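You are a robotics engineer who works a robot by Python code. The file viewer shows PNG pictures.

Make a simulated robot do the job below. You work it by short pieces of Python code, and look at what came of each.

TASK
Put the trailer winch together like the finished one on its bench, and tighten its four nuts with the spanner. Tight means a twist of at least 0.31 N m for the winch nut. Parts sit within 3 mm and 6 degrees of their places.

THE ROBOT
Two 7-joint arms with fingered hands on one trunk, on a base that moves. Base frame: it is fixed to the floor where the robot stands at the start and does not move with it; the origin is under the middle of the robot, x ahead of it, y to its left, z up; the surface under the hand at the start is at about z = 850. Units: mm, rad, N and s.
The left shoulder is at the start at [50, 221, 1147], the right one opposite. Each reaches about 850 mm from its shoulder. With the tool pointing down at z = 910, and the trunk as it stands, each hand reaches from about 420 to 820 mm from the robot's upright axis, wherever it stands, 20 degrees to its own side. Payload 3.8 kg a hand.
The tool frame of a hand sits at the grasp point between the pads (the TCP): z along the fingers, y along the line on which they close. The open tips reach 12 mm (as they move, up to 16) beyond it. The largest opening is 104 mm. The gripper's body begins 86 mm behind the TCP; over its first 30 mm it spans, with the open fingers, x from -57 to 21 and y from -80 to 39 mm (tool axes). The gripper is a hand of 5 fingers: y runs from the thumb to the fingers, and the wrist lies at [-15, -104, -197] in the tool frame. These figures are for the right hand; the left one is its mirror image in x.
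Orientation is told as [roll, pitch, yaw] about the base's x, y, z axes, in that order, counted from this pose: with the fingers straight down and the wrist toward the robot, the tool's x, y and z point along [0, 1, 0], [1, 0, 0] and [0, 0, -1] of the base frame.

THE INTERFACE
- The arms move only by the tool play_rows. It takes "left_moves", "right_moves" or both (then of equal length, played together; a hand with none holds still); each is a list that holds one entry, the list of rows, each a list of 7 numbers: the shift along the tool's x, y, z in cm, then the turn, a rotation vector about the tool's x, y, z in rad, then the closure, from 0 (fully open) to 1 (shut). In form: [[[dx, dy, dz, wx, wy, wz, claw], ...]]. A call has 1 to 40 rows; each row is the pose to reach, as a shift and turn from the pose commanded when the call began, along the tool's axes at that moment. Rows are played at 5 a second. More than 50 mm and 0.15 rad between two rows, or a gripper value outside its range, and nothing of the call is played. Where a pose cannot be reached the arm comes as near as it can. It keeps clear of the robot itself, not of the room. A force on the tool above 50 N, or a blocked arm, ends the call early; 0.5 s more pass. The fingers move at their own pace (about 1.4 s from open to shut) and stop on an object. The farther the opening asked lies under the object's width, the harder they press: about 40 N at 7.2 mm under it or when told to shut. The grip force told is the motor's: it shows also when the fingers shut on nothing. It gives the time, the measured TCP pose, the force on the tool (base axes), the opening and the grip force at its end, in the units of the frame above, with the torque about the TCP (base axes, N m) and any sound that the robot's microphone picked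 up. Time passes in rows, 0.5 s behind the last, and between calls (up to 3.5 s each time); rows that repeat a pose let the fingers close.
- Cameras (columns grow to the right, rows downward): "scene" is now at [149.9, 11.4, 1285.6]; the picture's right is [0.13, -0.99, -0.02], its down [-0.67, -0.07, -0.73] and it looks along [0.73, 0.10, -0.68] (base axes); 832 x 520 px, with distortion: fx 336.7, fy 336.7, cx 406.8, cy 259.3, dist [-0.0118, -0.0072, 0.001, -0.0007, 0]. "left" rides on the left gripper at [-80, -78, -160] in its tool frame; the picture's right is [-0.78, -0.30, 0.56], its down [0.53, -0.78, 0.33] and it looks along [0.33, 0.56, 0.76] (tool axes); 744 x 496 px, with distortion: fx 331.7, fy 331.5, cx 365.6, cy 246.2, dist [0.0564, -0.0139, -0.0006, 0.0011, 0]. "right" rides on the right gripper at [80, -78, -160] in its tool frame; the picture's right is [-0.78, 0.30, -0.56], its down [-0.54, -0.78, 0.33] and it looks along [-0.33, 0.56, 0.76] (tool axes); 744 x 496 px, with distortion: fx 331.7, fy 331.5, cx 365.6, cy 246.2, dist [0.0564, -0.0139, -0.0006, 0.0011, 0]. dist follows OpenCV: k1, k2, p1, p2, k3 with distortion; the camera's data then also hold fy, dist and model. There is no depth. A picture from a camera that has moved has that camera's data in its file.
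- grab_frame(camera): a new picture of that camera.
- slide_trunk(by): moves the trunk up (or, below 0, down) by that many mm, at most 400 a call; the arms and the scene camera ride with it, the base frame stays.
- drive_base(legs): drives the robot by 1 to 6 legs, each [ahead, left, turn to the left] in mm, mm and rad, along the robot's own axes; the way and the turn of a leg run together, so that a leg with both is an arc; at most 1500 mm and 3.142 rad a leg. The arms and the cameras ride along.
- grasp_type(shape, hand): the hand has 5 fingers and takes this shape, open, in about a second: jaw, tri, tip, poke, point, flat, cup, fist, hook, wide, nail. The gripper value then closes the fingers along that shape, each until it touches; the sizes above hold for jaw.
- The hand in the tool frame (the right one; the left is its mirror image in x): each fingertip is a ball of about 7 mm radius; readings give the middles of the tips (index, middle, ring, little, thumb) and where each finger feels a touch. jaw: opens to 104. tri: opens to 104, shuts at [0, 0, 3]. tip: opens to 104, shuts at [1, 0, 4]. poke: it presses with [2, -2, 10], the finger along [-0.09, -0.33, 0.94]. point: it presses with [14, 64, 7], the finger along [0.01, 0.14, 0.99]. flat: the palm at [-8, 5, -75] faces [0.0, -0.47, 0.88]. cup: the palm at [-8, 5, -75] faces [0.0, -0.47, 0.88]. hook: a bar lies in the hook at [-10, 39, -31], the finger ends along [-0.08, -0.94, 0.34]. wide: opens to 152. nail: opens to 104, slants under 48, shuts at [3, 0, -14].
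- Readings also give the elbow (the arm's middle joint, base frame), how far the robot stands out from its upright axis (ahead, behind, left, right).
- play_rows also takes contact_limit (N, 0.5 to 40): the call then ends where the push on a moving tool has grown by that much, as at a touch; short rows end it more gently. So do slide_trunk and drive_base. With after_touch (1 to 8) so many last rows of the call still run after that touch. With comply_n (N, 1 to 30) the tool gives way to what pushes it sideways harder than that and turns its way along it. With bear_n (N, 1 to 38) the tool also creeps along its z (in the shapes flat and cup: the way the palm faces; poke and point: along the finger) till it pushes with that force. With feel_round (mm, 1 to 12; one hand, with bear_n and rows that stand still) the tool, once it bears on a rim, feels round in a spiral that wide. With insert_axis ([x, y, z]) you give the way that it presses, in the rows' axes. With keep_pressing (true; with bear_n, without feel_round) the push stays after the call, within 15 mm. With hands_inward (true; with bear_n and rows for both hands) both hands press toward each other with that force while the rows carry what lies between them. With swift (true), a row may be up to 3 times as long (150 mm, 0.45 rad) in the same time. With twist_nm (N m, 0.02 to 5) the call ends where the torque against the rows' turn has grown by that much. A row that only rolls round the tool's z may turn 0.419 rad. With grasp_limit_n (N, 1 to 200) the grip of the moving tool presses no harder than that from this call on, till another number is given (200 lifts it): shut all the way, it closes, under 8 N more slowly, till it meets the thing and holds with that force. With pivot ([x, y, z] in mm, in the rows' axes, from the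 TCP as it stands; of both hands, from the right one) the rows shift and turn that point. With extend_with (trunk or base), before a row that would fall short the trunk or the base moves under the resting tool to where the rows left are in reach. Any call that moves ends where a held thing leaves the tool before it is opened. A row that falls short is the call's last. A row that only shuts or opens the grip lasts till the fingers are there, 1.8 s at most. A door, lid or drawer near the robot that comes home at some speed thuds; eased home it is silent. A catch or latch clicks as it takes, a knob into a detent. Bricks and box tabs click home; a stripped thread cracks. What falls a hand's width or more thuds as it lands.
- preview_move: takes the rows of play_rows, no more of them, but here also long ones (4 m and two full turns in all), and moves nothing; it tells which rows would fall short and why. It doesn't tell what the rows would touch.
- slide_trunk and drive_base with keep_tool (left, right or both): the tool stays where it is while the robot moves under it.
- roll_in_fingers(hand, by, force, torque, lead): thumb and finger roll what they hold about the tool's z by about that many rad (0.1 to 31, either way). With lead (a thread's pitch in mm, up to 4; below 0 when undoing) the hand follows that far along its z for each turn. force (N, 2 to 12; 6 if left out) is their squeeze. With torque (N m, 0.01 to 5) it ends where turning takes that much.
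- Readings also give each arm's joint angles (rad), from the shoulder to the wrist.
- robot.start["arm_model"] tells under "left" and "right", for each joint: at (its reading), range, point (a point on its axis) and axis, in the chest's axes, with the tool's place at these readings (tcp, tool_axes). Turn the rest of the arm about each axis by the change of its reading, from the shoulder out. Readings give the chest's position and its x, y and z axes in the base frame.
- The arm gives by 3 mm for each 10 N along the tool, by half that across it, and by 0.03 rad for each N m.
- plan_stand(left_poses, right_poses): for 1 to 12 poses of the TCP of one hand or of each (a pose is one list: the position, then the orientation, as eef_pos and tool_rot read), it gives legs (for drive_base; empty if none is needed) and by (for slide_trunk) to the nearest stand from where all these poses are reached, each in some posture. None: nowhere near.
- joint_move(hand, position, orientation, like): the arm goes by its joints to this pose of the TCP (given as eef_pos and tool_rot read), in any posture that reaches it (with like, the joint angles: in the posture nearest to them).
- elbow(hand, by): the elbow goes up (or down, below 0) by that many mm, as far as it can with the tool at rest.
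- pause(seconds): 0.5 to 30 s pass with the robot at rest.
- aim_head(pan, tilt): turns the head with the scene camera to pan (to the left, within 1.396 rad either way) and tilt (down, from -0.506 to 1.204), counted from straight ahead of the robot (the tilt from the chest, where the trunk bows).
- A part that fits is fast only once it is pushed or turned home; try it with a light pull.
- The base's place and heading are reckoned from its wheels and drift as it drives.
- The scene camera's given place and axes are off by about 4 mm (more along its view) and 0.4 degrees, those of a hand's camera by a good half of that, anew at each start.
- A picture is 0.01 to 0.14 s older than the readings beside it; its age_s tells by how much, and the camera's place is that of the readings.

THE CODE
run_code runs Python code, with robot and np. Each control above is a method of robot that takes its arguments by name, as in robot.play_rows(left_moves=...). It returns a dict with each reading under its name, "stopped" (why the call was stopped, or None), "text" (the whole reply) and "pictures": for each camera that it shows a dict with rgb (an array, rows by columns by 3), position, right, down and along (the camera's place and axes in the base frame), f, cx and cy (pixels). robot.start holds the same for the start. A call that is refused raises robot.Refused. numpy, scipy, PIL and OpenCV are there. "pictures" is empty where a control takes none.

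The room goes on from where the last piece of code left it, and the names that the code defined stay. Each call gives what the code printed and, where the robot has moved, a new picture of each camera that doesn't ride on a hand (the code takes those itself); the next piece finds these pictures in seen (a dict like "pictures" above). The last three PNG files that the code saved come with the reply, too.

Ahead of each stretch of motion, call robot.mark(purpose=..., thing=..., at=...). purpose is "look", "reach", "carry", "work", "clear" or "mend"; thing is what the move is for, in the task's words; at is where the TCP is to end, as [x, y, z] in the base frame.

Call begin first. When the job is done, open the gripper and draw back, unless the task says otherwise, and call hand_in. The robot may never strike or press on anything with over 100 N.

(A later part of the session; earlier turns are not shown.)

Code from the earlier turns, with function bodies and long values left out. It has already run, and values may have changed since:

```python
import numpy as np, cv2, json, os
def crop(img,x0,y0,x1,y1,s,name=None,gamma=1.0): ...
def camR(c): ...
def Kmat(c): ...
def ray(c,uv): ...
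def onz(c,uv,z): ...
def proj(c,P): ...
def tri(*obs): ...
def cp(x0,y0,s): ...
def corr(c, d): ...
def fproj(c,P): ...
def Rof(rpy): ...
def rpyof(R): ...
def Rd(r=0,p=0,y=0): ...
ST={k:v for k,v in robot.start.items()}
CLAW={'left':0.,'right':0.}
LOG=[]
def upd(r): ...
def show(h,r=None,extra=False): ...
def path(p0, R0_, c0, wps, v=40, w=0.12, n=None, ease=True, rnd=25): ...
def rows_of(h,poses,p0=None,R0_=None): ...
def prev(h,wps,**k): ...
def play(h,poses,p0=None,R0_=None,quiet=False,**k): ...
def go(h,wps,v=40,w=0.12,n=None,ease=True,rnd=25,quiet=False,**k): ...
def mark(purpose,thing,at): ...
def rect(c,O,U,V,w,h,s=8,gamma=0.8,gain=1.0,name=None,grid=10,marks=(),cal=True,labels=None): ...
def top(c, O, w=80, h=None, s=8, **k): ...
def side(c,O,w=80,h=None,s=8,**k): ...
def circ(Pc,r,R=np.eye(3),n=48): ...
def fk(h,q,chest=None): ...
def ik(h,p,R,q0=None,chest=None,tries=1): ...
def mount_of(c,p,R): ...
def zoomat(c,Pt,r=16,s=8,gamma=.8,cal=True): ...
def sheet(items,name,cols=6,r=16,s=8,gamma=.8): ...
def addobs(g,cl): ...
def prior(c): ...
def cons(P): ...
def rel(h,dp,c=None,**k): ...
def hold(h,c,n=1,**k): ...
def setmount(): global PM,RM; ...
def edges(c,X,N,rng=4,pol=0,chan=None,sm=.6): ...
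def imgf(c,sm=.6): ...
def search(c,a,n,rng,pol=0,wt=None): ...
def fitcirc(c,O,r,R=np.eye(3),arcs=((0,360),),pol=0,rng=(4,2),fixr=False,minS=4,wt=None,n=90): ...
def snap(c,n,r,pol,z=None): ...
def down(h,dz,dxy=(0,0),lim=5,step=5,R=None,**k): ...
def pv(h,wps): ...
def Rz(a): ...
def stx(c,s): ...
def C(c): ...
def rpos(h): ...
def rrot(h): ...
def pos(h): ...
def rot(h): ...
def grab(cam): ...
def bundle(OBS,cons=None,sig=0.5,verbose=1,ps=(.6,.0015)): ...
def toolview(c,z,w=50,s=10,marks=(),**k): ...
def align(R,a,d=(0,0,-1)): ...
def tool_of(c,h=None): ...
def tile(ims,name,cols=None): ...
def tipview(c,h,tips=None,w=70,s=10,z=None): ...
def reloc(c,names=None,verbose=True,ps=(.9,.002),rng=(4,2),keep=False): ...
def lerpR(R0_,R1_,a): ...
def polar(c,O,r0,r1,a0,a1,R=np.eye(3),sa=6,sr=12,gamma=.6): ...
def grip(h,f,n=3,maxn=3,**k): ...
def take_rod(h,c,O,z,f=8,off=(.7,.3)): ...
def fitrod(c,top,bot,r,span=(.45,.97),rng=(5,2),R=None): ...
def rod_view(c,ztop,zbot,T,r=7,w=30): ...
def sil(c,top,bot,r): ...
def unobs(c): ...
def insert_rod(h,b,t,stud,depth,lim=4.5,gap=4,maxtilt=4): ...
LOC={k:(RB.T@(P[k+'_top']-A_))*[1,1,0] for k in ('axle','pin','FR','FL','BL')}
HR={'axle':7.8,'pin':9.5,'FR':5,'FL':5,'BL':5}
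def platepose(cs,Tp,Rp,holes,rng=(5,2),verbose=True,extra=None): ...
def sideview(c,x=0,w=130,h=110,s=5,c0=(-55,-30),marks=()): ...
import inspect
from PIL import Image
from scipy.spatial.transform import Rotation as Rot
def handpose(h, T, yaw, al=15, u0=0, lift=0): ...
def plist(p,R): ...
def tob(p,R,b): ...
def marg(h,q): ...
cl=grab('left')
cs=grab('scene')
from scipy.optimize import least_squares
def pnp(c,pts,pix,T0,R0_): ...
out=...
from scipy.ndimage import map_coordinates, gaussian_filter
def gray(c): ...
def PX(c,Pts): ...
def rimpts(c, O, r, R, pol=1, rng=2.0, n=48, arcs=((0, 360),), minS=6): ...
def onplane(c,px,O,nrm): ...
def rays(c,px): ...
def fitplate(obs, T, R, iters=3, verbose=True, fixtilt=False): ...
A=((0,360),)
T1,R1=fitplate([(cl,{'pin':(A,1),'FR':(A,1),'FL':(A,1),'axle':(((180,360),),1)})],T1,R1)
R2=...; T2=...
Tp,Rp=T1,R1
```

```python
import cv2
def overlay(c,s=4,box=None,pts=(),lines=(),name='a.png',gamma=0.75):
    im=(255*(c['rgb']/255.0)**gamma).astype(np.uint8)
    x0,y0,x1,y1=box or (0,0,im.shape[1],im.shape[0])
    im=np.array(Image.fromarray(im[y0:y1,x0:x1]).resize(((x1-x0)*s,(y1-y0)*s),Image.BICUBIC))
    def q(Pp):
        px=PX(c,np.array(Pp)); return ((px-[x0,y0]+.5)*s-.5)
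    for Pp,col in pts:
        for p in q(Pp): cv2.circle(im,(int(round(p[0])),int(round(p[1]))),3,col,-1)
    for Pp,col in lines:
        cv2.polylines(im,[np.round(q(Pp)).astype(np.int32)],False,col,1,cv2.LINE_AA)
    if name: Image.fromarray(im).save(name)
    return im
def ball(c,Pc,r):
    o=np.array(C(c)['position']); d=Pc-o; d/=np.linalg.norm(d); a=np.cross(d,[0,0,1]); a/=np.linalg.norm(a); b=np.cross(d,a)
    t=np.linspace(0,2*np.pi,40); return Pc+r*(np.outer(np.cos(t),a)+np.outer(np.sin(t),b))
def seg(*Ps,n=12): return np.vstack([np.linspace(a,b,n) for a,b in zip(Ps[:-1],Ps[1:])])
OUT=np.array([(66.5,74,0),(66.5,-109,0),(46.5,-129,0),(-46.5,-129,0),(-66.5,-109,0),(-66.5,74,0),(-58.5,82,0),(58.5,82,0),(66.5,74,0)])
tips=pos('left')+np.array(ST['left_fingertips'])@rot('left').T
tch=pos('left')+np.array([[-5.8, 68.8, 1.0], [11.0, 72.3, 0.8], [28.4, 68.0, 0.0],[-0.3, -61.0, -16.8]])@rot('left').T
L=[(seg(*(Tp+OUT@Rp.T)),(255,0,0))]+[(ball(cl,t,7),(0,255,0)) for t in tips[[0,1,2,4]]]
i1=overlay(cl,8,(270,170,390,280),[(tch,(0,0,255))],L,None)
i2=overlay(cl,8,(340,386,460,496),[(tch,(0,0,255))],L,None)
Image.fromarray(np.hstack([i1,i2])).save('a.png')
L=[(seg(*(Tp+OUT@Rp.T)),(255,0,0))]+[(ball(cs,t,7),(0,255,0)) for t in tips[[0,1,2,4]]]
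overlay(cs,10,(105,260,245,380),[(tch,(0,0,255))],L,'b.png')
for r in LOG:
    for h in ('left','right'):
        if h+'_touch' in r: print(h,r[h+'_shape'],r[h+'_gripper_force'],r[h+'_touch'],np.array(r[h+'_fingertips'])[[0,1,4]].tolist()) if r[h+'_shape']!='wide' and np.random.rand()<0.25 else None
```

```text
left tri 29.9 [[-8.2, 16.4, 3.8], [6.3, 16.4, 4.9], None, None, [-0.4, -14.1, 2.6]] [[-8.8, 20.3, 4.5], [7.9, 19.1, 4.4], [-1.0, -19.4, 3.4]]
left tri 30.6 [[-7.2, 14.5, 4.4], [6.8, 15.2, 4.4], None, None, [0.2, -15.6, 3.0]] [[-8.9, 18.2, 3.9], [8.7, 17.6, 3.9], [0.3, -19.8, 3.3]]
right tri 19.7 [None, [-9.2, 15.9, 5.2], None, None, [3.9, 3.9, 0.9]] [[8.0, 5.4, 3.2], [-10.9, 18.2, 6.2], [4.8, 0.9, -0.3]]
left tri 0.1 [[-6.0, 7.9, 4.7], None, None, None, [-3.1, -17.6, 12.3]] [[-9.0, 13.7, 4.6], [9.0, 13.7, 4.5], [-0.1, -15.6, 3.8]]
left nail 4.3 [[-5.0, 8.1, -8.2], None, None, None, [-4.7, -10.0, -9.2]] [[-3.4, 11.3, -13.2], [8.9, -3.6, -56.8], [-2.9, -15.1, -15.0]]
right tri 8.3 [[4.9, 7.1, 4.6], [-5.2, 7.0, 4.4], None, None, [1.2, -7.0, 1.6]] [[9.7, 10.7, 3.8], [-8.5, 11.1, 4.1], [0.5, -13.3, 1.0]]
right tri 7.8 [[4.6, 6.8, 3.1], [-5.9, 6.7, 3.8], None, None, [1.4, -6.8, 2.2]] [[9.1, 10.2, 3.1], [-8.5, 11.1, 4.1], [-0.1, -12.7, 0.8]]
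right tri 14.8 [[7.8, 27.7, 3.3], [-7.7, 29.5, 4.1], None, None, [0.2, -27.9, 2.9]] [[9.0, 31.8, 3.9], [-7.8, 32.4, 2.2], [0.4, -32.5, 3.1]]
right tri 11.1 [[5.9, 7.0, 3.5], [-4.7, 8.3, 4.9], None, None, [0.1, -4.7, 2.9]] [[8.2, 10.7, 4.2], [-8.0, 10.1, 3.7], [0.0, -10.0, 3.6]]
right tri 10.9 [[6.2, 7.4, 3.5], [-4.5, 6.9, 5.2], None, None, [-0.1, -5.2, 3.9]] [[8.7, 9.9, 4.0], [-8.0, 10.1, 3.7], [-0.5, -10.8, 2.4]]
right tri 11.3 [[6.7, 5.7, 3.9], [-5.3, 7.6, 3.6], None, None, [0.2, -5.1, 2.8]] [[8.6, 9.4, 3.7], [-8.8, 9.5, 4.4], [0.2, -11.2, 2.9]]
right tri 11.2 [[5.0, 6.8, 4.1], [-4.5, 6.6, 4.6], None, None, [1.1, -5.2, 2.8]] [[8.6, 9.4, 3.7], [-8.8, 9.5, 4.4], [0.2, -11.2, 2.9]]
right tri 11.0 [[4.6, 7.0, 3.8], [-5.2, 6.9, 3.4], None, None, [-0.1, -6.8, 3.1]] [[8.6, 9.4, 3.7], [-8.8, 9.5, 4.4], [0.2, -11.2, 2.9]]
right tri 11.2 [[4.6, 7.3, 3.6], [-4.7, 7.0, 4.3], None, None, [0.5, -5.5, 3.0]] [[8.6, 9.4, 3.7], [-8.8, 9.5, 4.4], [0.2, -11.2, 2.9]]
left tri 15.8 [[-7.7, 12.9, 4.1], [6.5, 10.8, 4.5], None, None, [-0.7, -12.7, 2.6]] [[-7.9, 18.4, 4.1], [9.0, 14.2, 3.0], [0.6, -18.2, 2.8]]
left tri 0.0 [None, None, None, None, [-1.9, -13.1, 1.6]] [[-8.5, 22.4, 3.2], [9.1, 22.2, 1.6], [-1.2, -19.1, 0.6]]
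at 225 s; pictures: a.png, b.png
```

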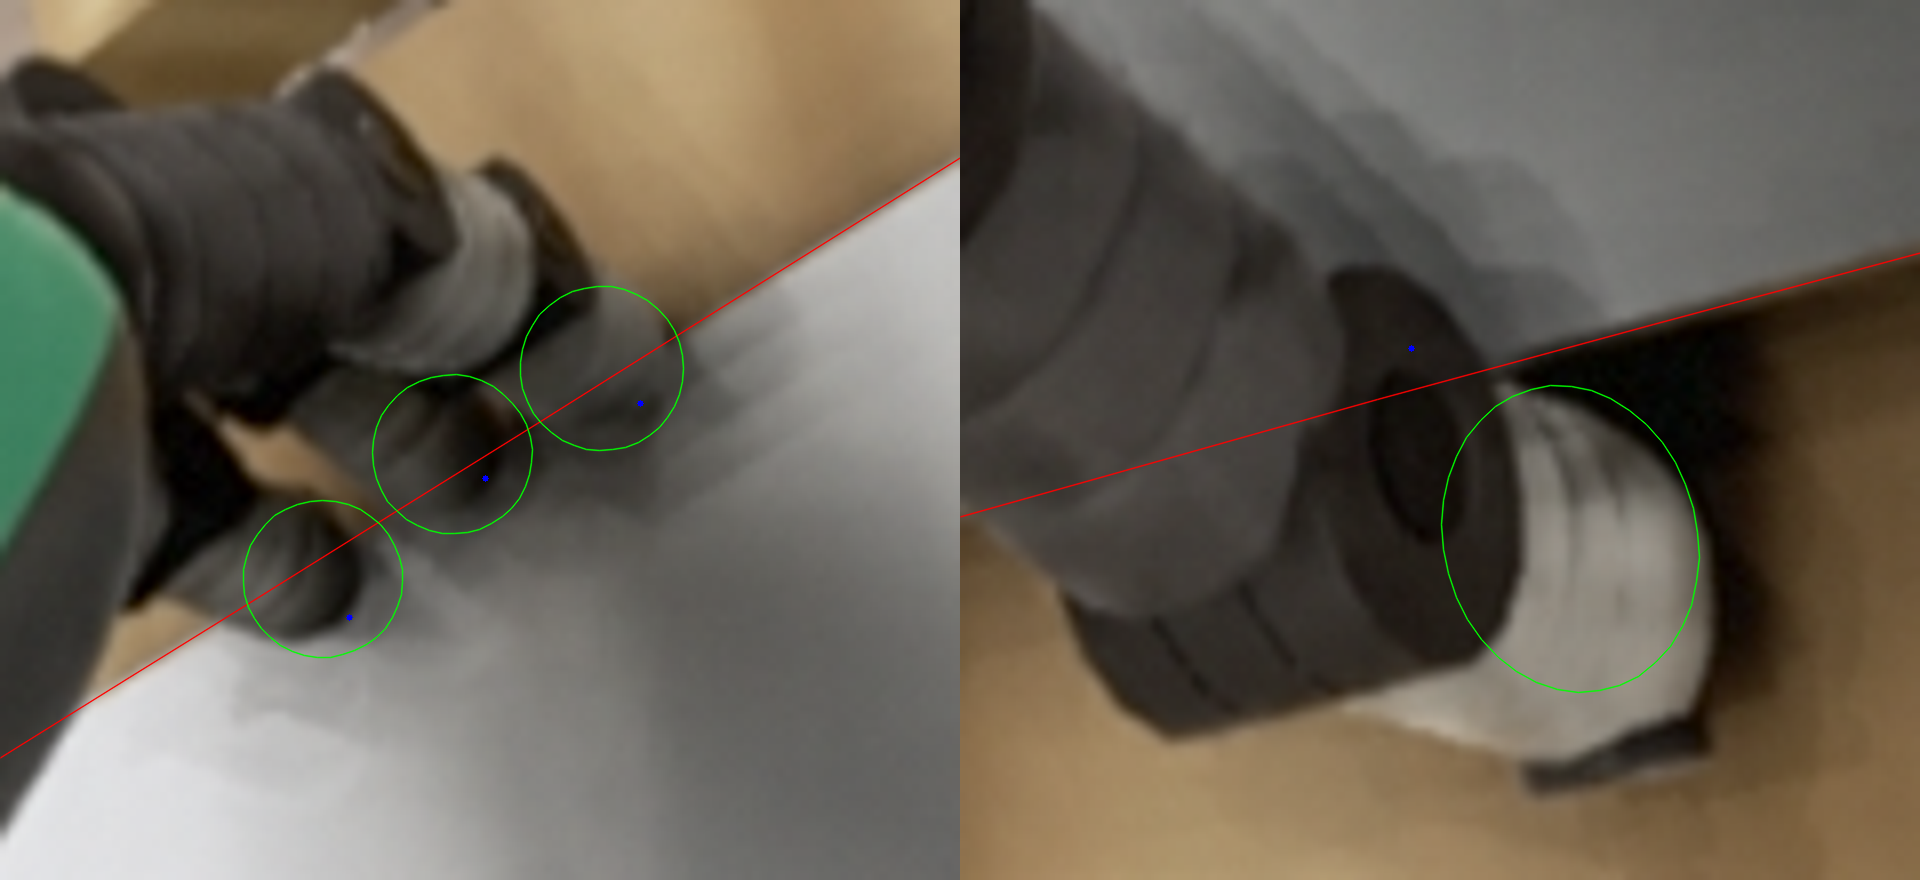

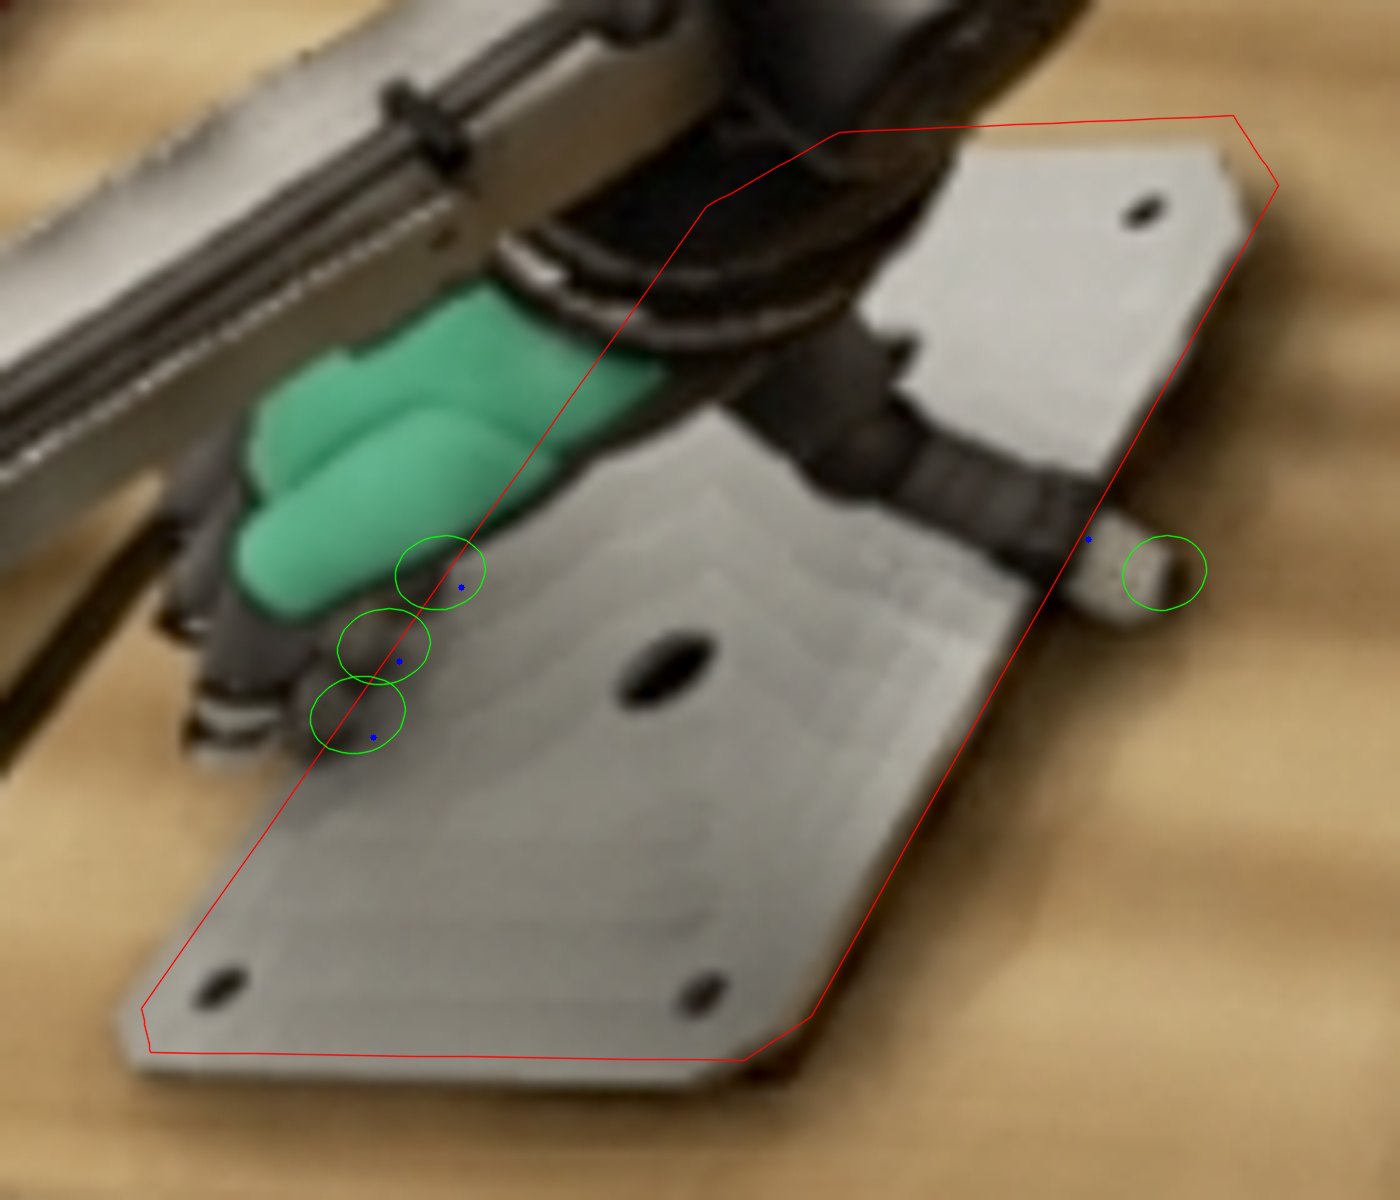

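```python
def Ltxt(r,h='left'): print('\n'.join(l for l in r['text'].split('\n') if l.startswith(h) and 'elbow' not in l or l.startswith('stop') or 'sound' in l or 'heard' in l))
y6=np.radians(6.0)
def rw(dx,dy,dz,yw,c):
    # shift given in the turned frame
    v=Rot.from_rotvec([0,0,y6]).apply([dx,dy,dz])/10
    return [*v,0,0,np.radians(yw),c]
rows=[rw(0,-1,-2,1,.07),rw(-3,-2.5,-0.5,4,0),rw(-7,-3,5,6,0),rw(-7,-3.5,10.5,6,0),rw(-7,-9,10.5,6,0),rw(-7,-16,10.5,6,0),rw(-7,-22,10.5,6,0),rw(-7,-25,10.3,6,0),rw(-7,-24,8,6,0),rw(-7,-18,1,6,0)]
mark('mend','top plate',pos('left')+rot('left')@(np.array(rows[-1][:3])*10))
r=robot.play_rows(left_moves=[rows]); upd(r); CLAW['left']=0
Ltxt(r)
cl=grab('left'); cs=grab('scene')
Image.fromarray(cl['rgb']).resize((1488,992),Image.LANCZOS).save('a.png')
crop(cs['rgb'],100,250,260,390,8,'b.png')
```

```text
left_eef_pos: [384.7, 493.5, 849.5]
left_tool_rot: [0.004, 0.003, 1.699]
left_wrist_force: [0.1, -0.2, -0.1]
left_wrist_torque: [0.02, -0.01, -0.01]
left_gripper_width: 152.1
left_gripper_force: 0.0
left_shape: wide
left_fingertips: [[-6.5, 82.0, -15.2], [11.6, 82.9, -13.3], [28.1, 84.0, -16.2], [46.1, 77.2, -38.6], [0.5, -84.3, -15.7]]
left_joint angles: [0.136, 1.007, -0.314, 1.738, 0.398, -1.761, 1.977]
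left joints allow a turn about the tool's z of: [2.967, -1.222]
at 228 s; pictures: scene, a.png, b.png
```

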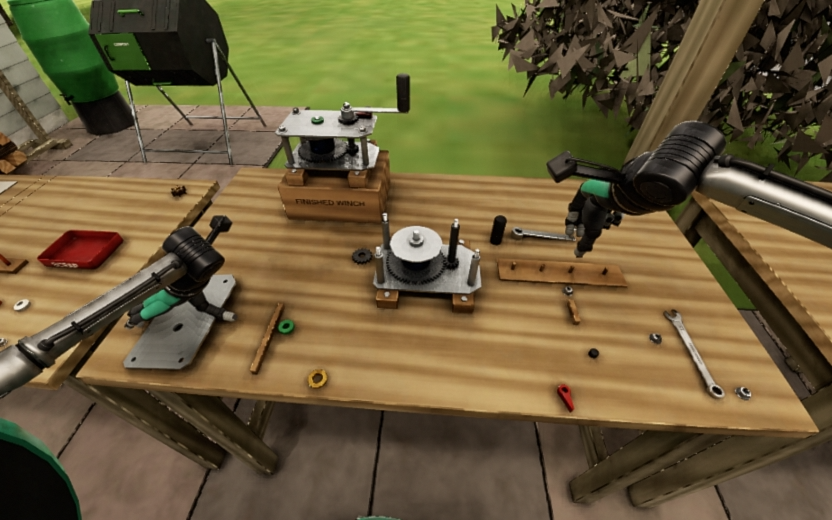

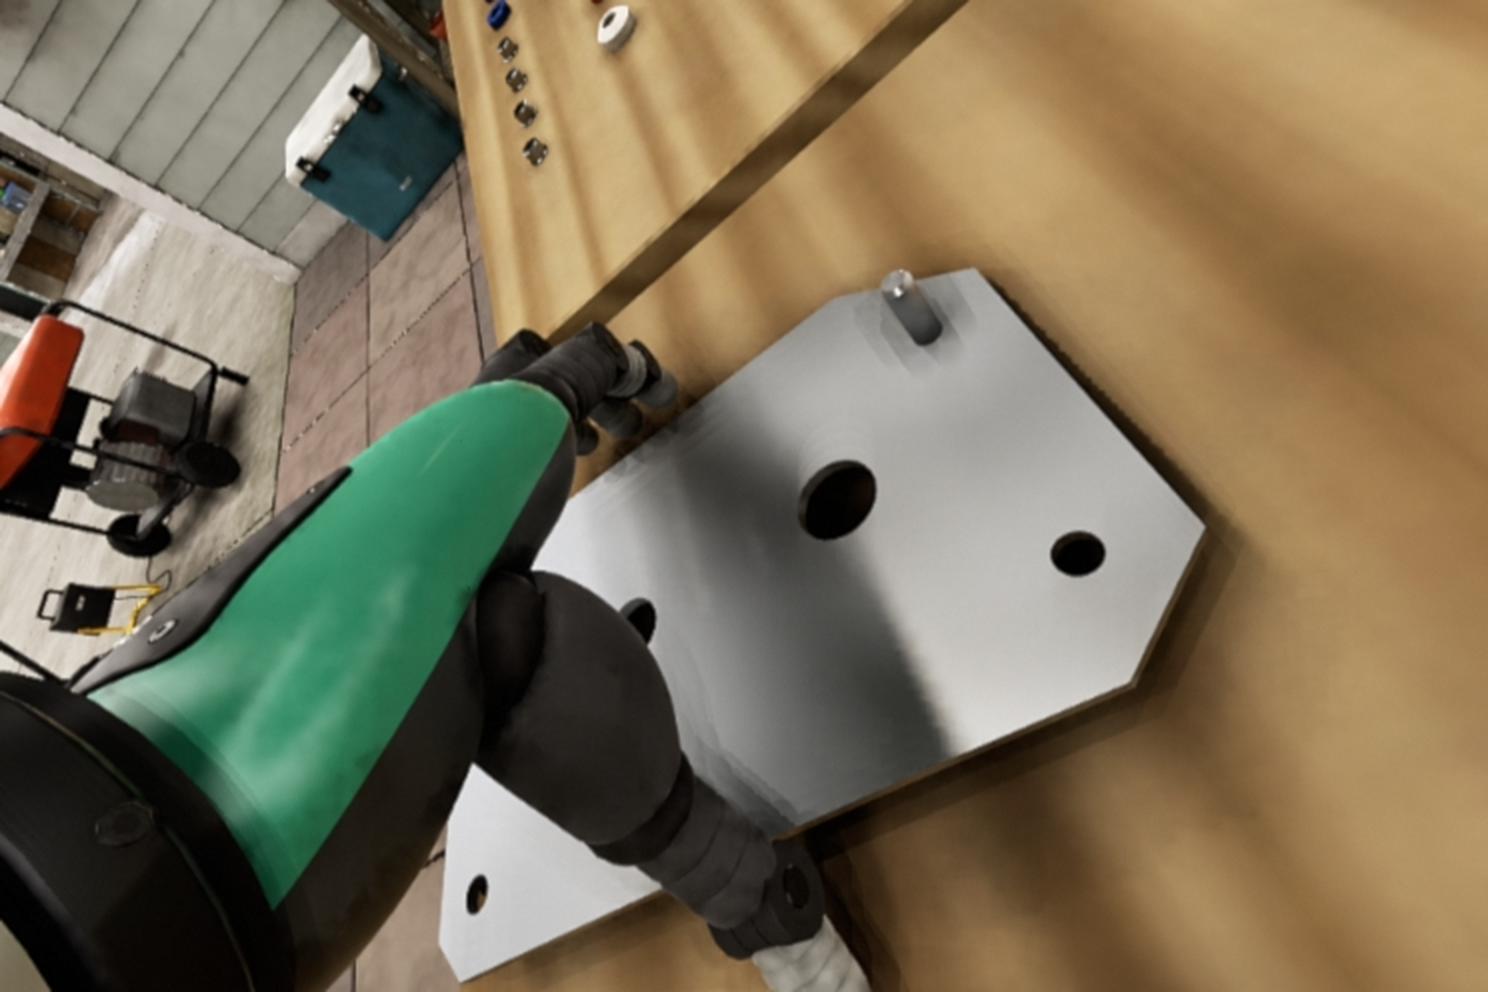

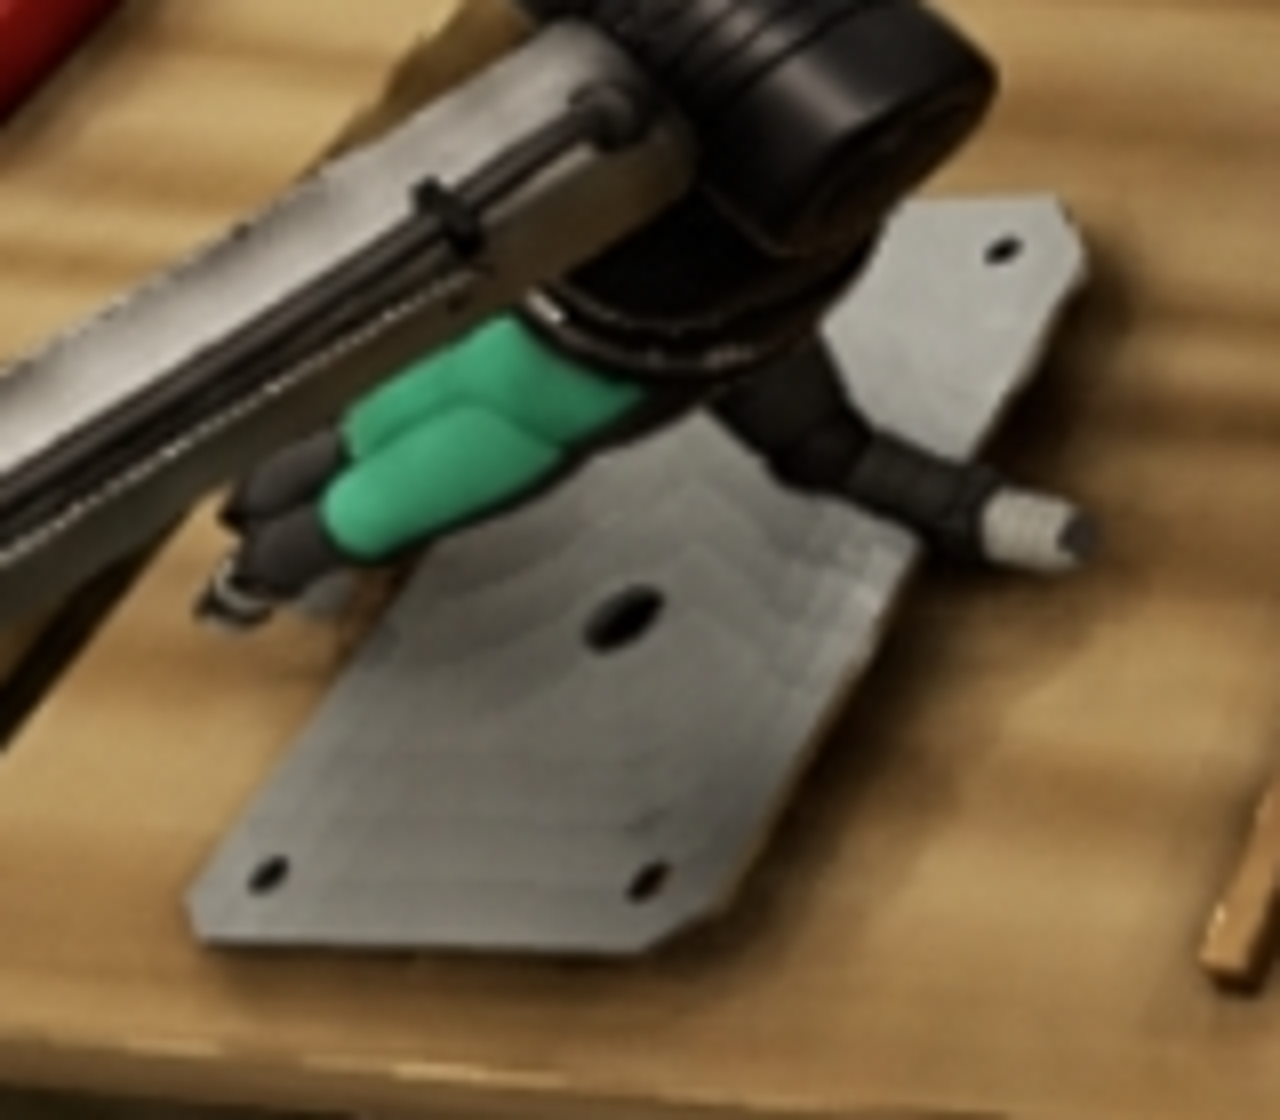

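```python
pts=[(0,-70.9,0),(-42,-110.1,0),(-48.2,65.2,0),(0,0,0)]
pix=[(837,500),(1078,553),(477,894),(634,627)]
pix=[((a+.5)/2-.5,(b+.5)/2-.5) for a,b in pix]
T1,R1,res=pnp(cl,pts,pix,Tp,Rp); print(T1,Rot.from_matrix(R1).as_euler('xyz',degrees=True),res.round(2))
T1,R1=fitplate([(cl,{'pin':(A,1),'FR':(A,1),'FL':(A,1),'axle':(((250,350),),1)})],T1,R1)
def ptool(T,R,h='left'):
    for u,v in ((66.5,0),(66.5,-40),(-66.5,-22),(0,-22)):
        q=T+R@np.array([u,v,0]); print((u,v),q.round(1),'tool',(rot(h).T@(q-pos(h))).round(1))
    print('rel',Rot.from_matrix((rot(h)@Rd(0,0,0).T).T@R).as_euler('xyz',degrees=True).round(2))
ptool(T1,R1)
overlay(cl,2,None,[],[(seg(*(T1+OUT@R1.T)),(255,0,0))],'a.png')
```

```text
[354.97 498.2  865.48] [ 1.01  7.53 97.5 ] [ 0.14 -0.09 -0.04  0.    0.01 -0.05 -0.11  0.16]
plate [355.33 497.69 866.63] [-0.47  8.2  96.87] rms 0.19 [('pin', 48), ('FR', 48), ('FL', 48), ('axle', 13)] dr 0.06
(66.5, 0) [347.5 563.  857.1] tool [28.8 74.4 -7.8]
(66.5, -40) [387.2 567.9 857.5] tool [-11.2  74.1  -8.2]
(-66.5, -22) [385.  435.  876.3] tool [  7.9 -57.5 -26.6]
(0, -22) [377.2 500.3 866.8] tool [  7.3   8.4 -17.3]
rel [-0.7   8.03 -0.48]
at 228 s; pictures: a.png
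```

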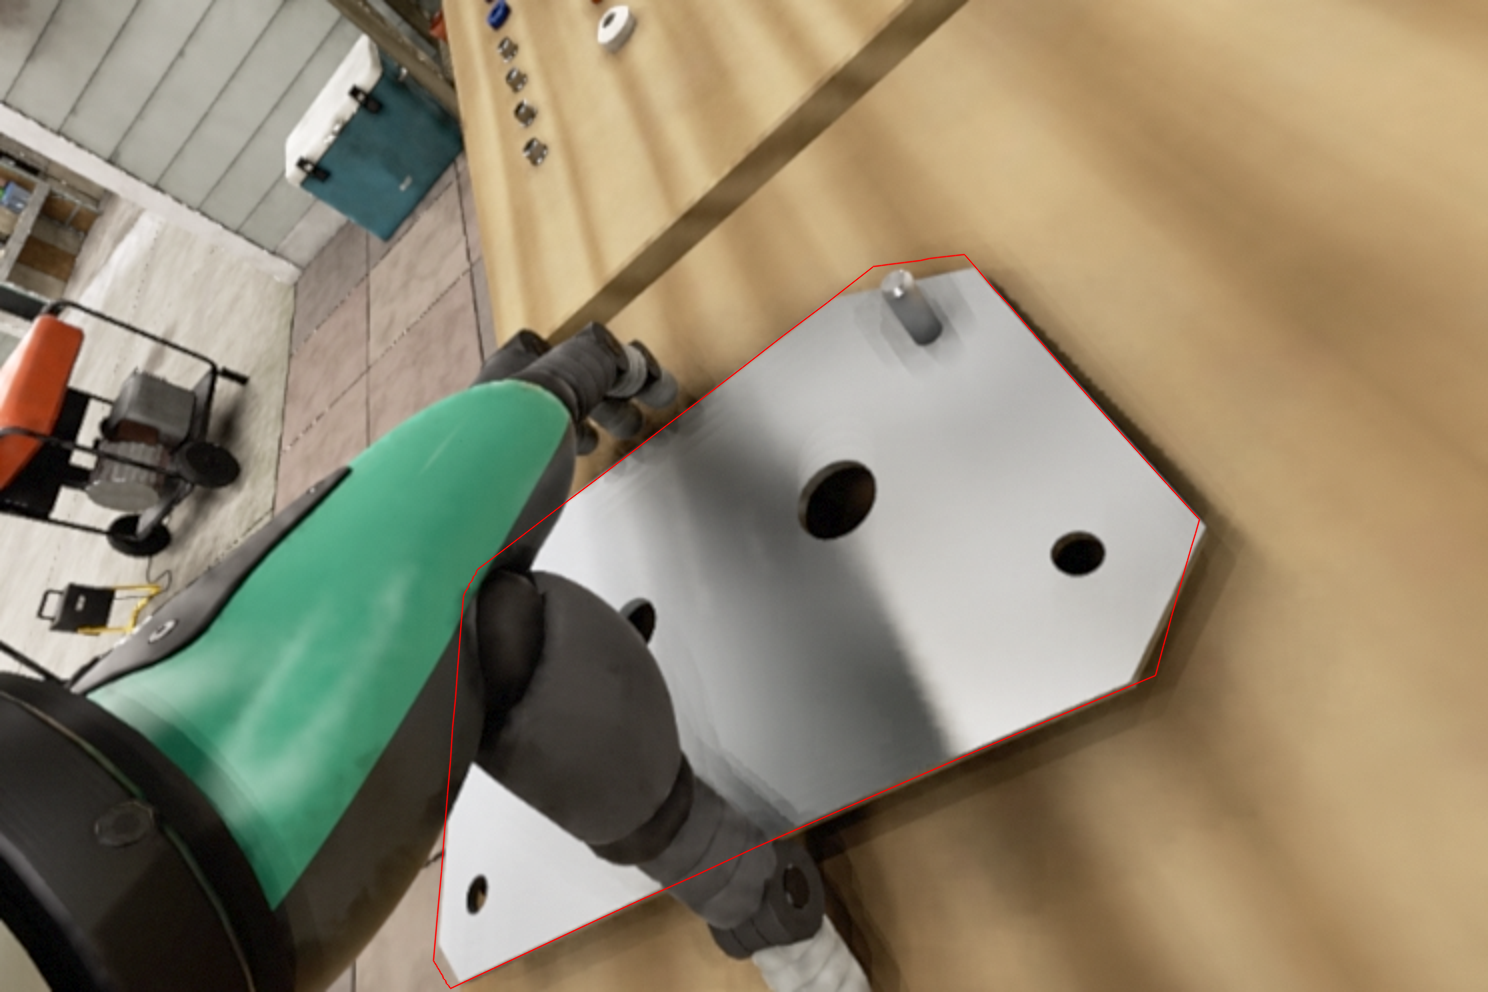

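```python
rows=[[0,0,0.5,0,0,0,0],[0,-0.3,0.95,0,0,0,0],[0,-1.0,0.95,0,0,0,0],[0,-1.5,0.95,0,0,0,0],[0,-1.4,0.75,0,0,0,0],[0,-0.7,0.1,0,0,0,0],[0,-0.2,-0.1,0,0,0,0]]
mark('mend','top plate',pos('left')+rot('left')@(np.array(rows[-1][:3])*10))
r=robot.play_rows(left_moves=[rows]); upd(r)
Ltxt(r)
cl=grab('left'); cs=grab('scene')
Image.fromarray(cl['rgb']).resize((1488,992),Image.LANCZOS).save('a.png')
crop(cs['rgb'],100,250,260,390,8,'b.png')
```

```text
left_eef_pos: [385.2, 490.8, 850.3]
left_tool_rot: [0.0, -0.003, 1.701]
left_wrist_force: [-0.2, -0.7, -1.0]
left_wrist_torque: [0.01, -0.01, 0.01]
left_gripper_width: 151.3
left_gripper_force: 0.1
left_shape: wide
left_fingertips: [[-5.8, 81.5, -14.0], [11.2, 81.5, -12.2], [28.2, 83.1, -16.9], [45.7, 76.9, -39.5], [0.5, -84.3, -15.7]]
left_joint angles: [0.134, 1.002, -0.311, 1.747, 0.389, -1.77, 1.979]
left joints allow a turn about the tool's z of: [2.967, -1.222]
at 230 s; pictures: scene, a.png, b.png
```

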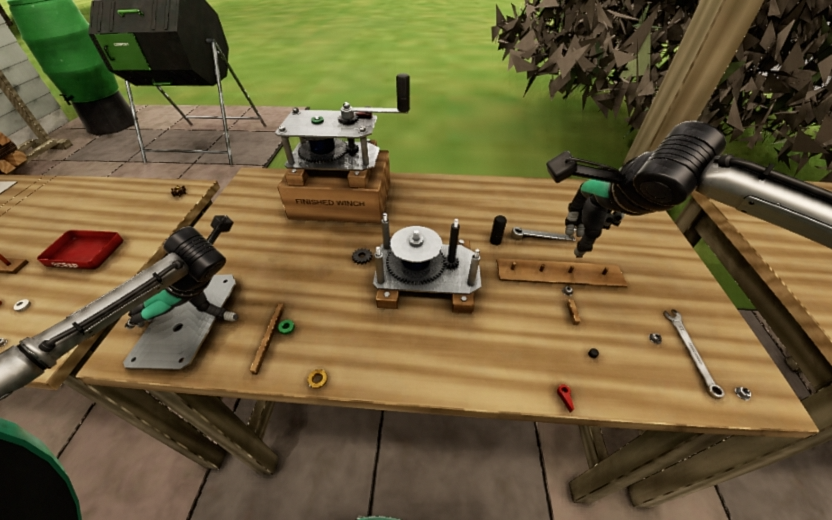

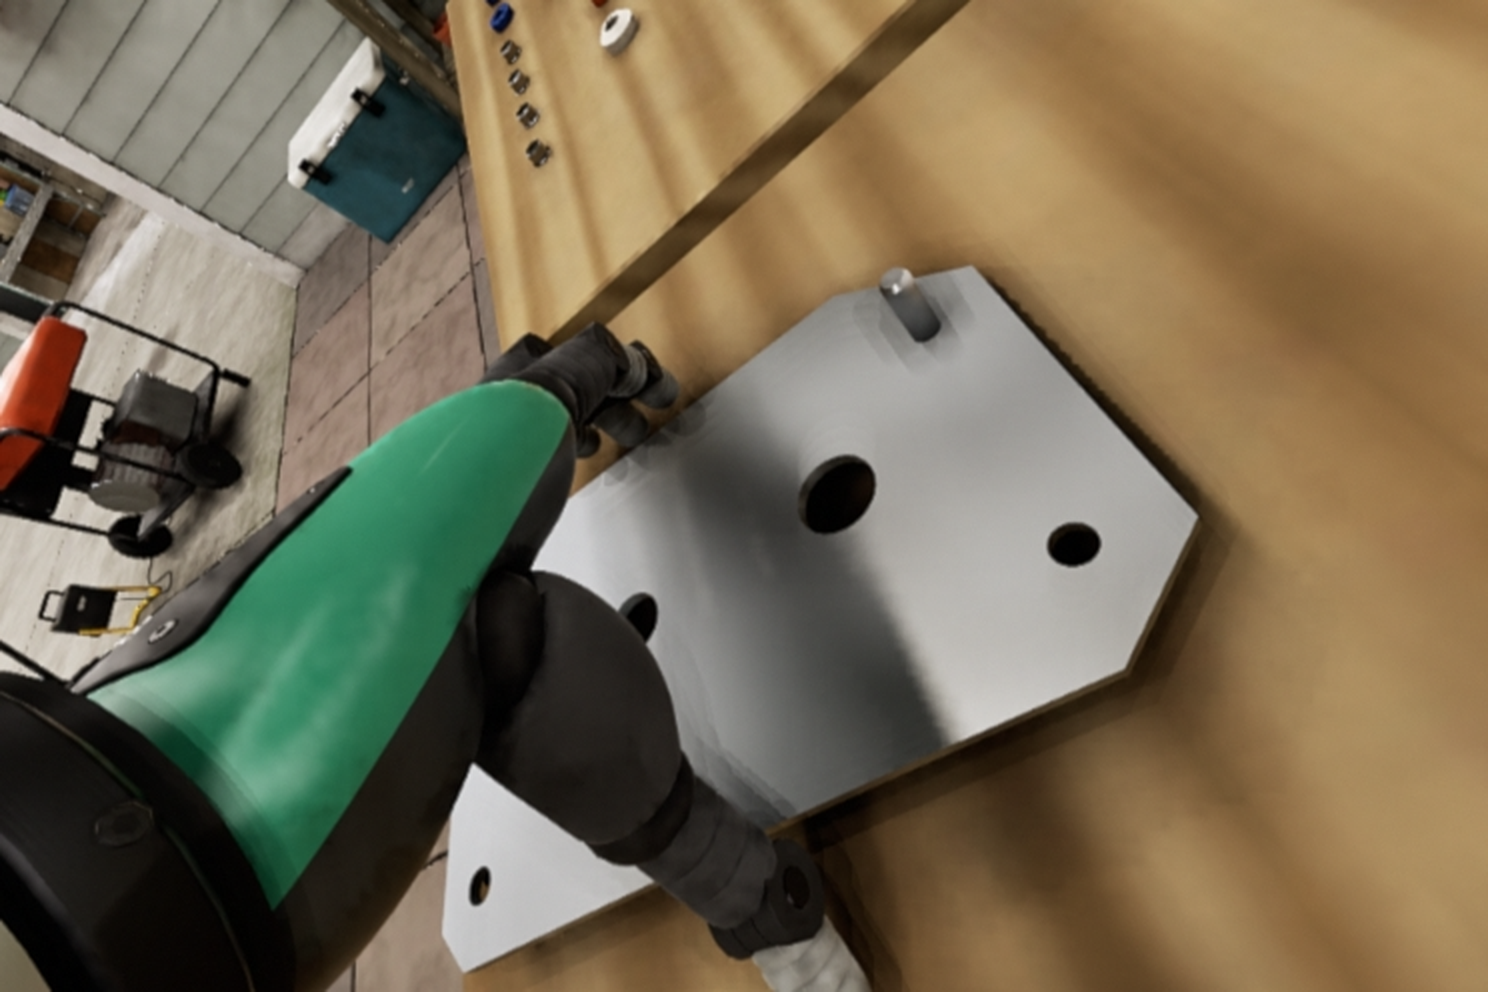

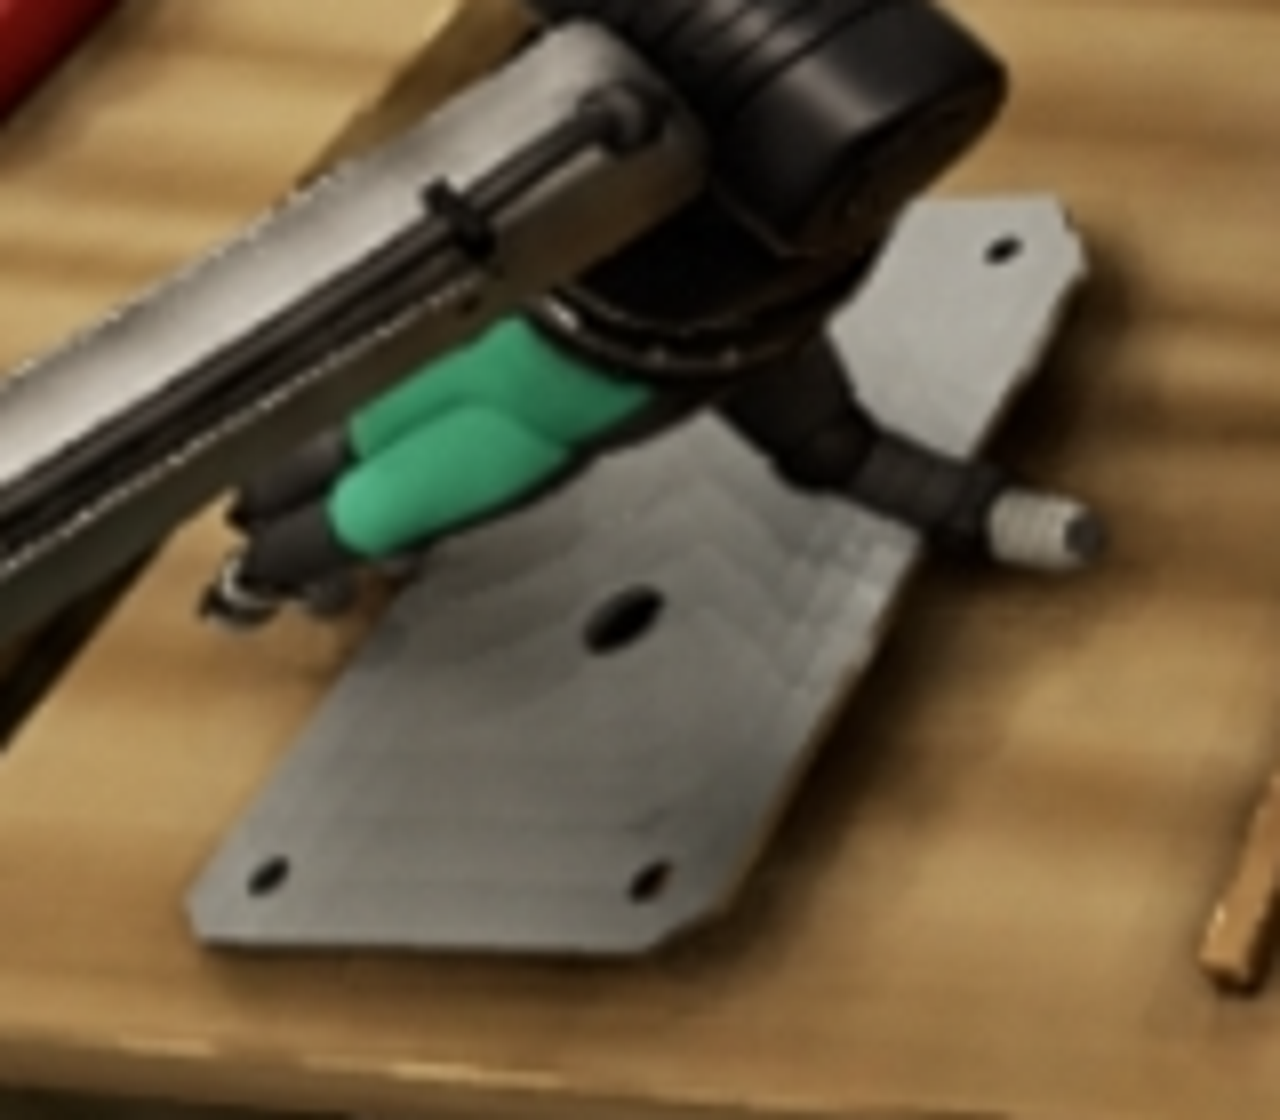

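```python
rows=[[0,.6,0,0,0,0,0],[0,.86,.45,0,0,0,0],[0,.86,.9,0,0,0,0],[0,.86,.9,0,0,0,0],[0,.86,.68,0,0,0,.035],[0,.86,.44,0,0,0,.07],[0,.86,.26,0,0,0,.10],[0,.86,.15,0,0,0,.14],[0,.86,.1,0,0,0,.21],[0,.86,.1,0,0,0,.21],[0,.86,.1,0,0,0,.21]]
mark('mend','top plate',pos('left')+rot('left')@(np.array(rows[-1][:3])*10))
r=robot.play_rows(left_moves=[rows],grasp_limit_n=35); upd(r); CLAW['left']=.21
Ltxt(r)
cl=grab('left'); cs=grab('scene')
Image.fromarray(cl['rgb']).resize((1488,992),Image.LANCZOS).save('a.png')
crop(cs['rgb'],100,250,260,390,8,'b.png')
```

```text
left_eef_pos: [383.5, 498.6, 851.0]
left_tool_rot: [0.0, -0.006, 1.701]
left_wrist_force: [0.4, -2.0, 2.1]
left_mean force: [0.46, -1.66, 1.31]
left_wrist_torque: [0.09, 0.02, 0.06]
left_gripper_width: 143.6
left_gripper_force: 5.2
left_shape: wide
left_fingertips: [[-6.6, 76.3, -9.9], [11.6, 77.5, -10.5], [27.4, 76.9, -12.1], [44.0, 69.5, -30.6], [-0.4, -77.1, -9.0]]
left_touch: [[-5.6, 75.0, -3.7], [11.0, 74.9, -4.1], -, -, [0.7, -54.7, -21.1]]
left_joint angles: [0.122, 1.012, -0.297, 1.735, 0.393, -1.752, 1.969]
left joints allow a turn about the tool's z of: [2.967, -1.222]
at 233 s; pictures: scene, a.png, b.png
```

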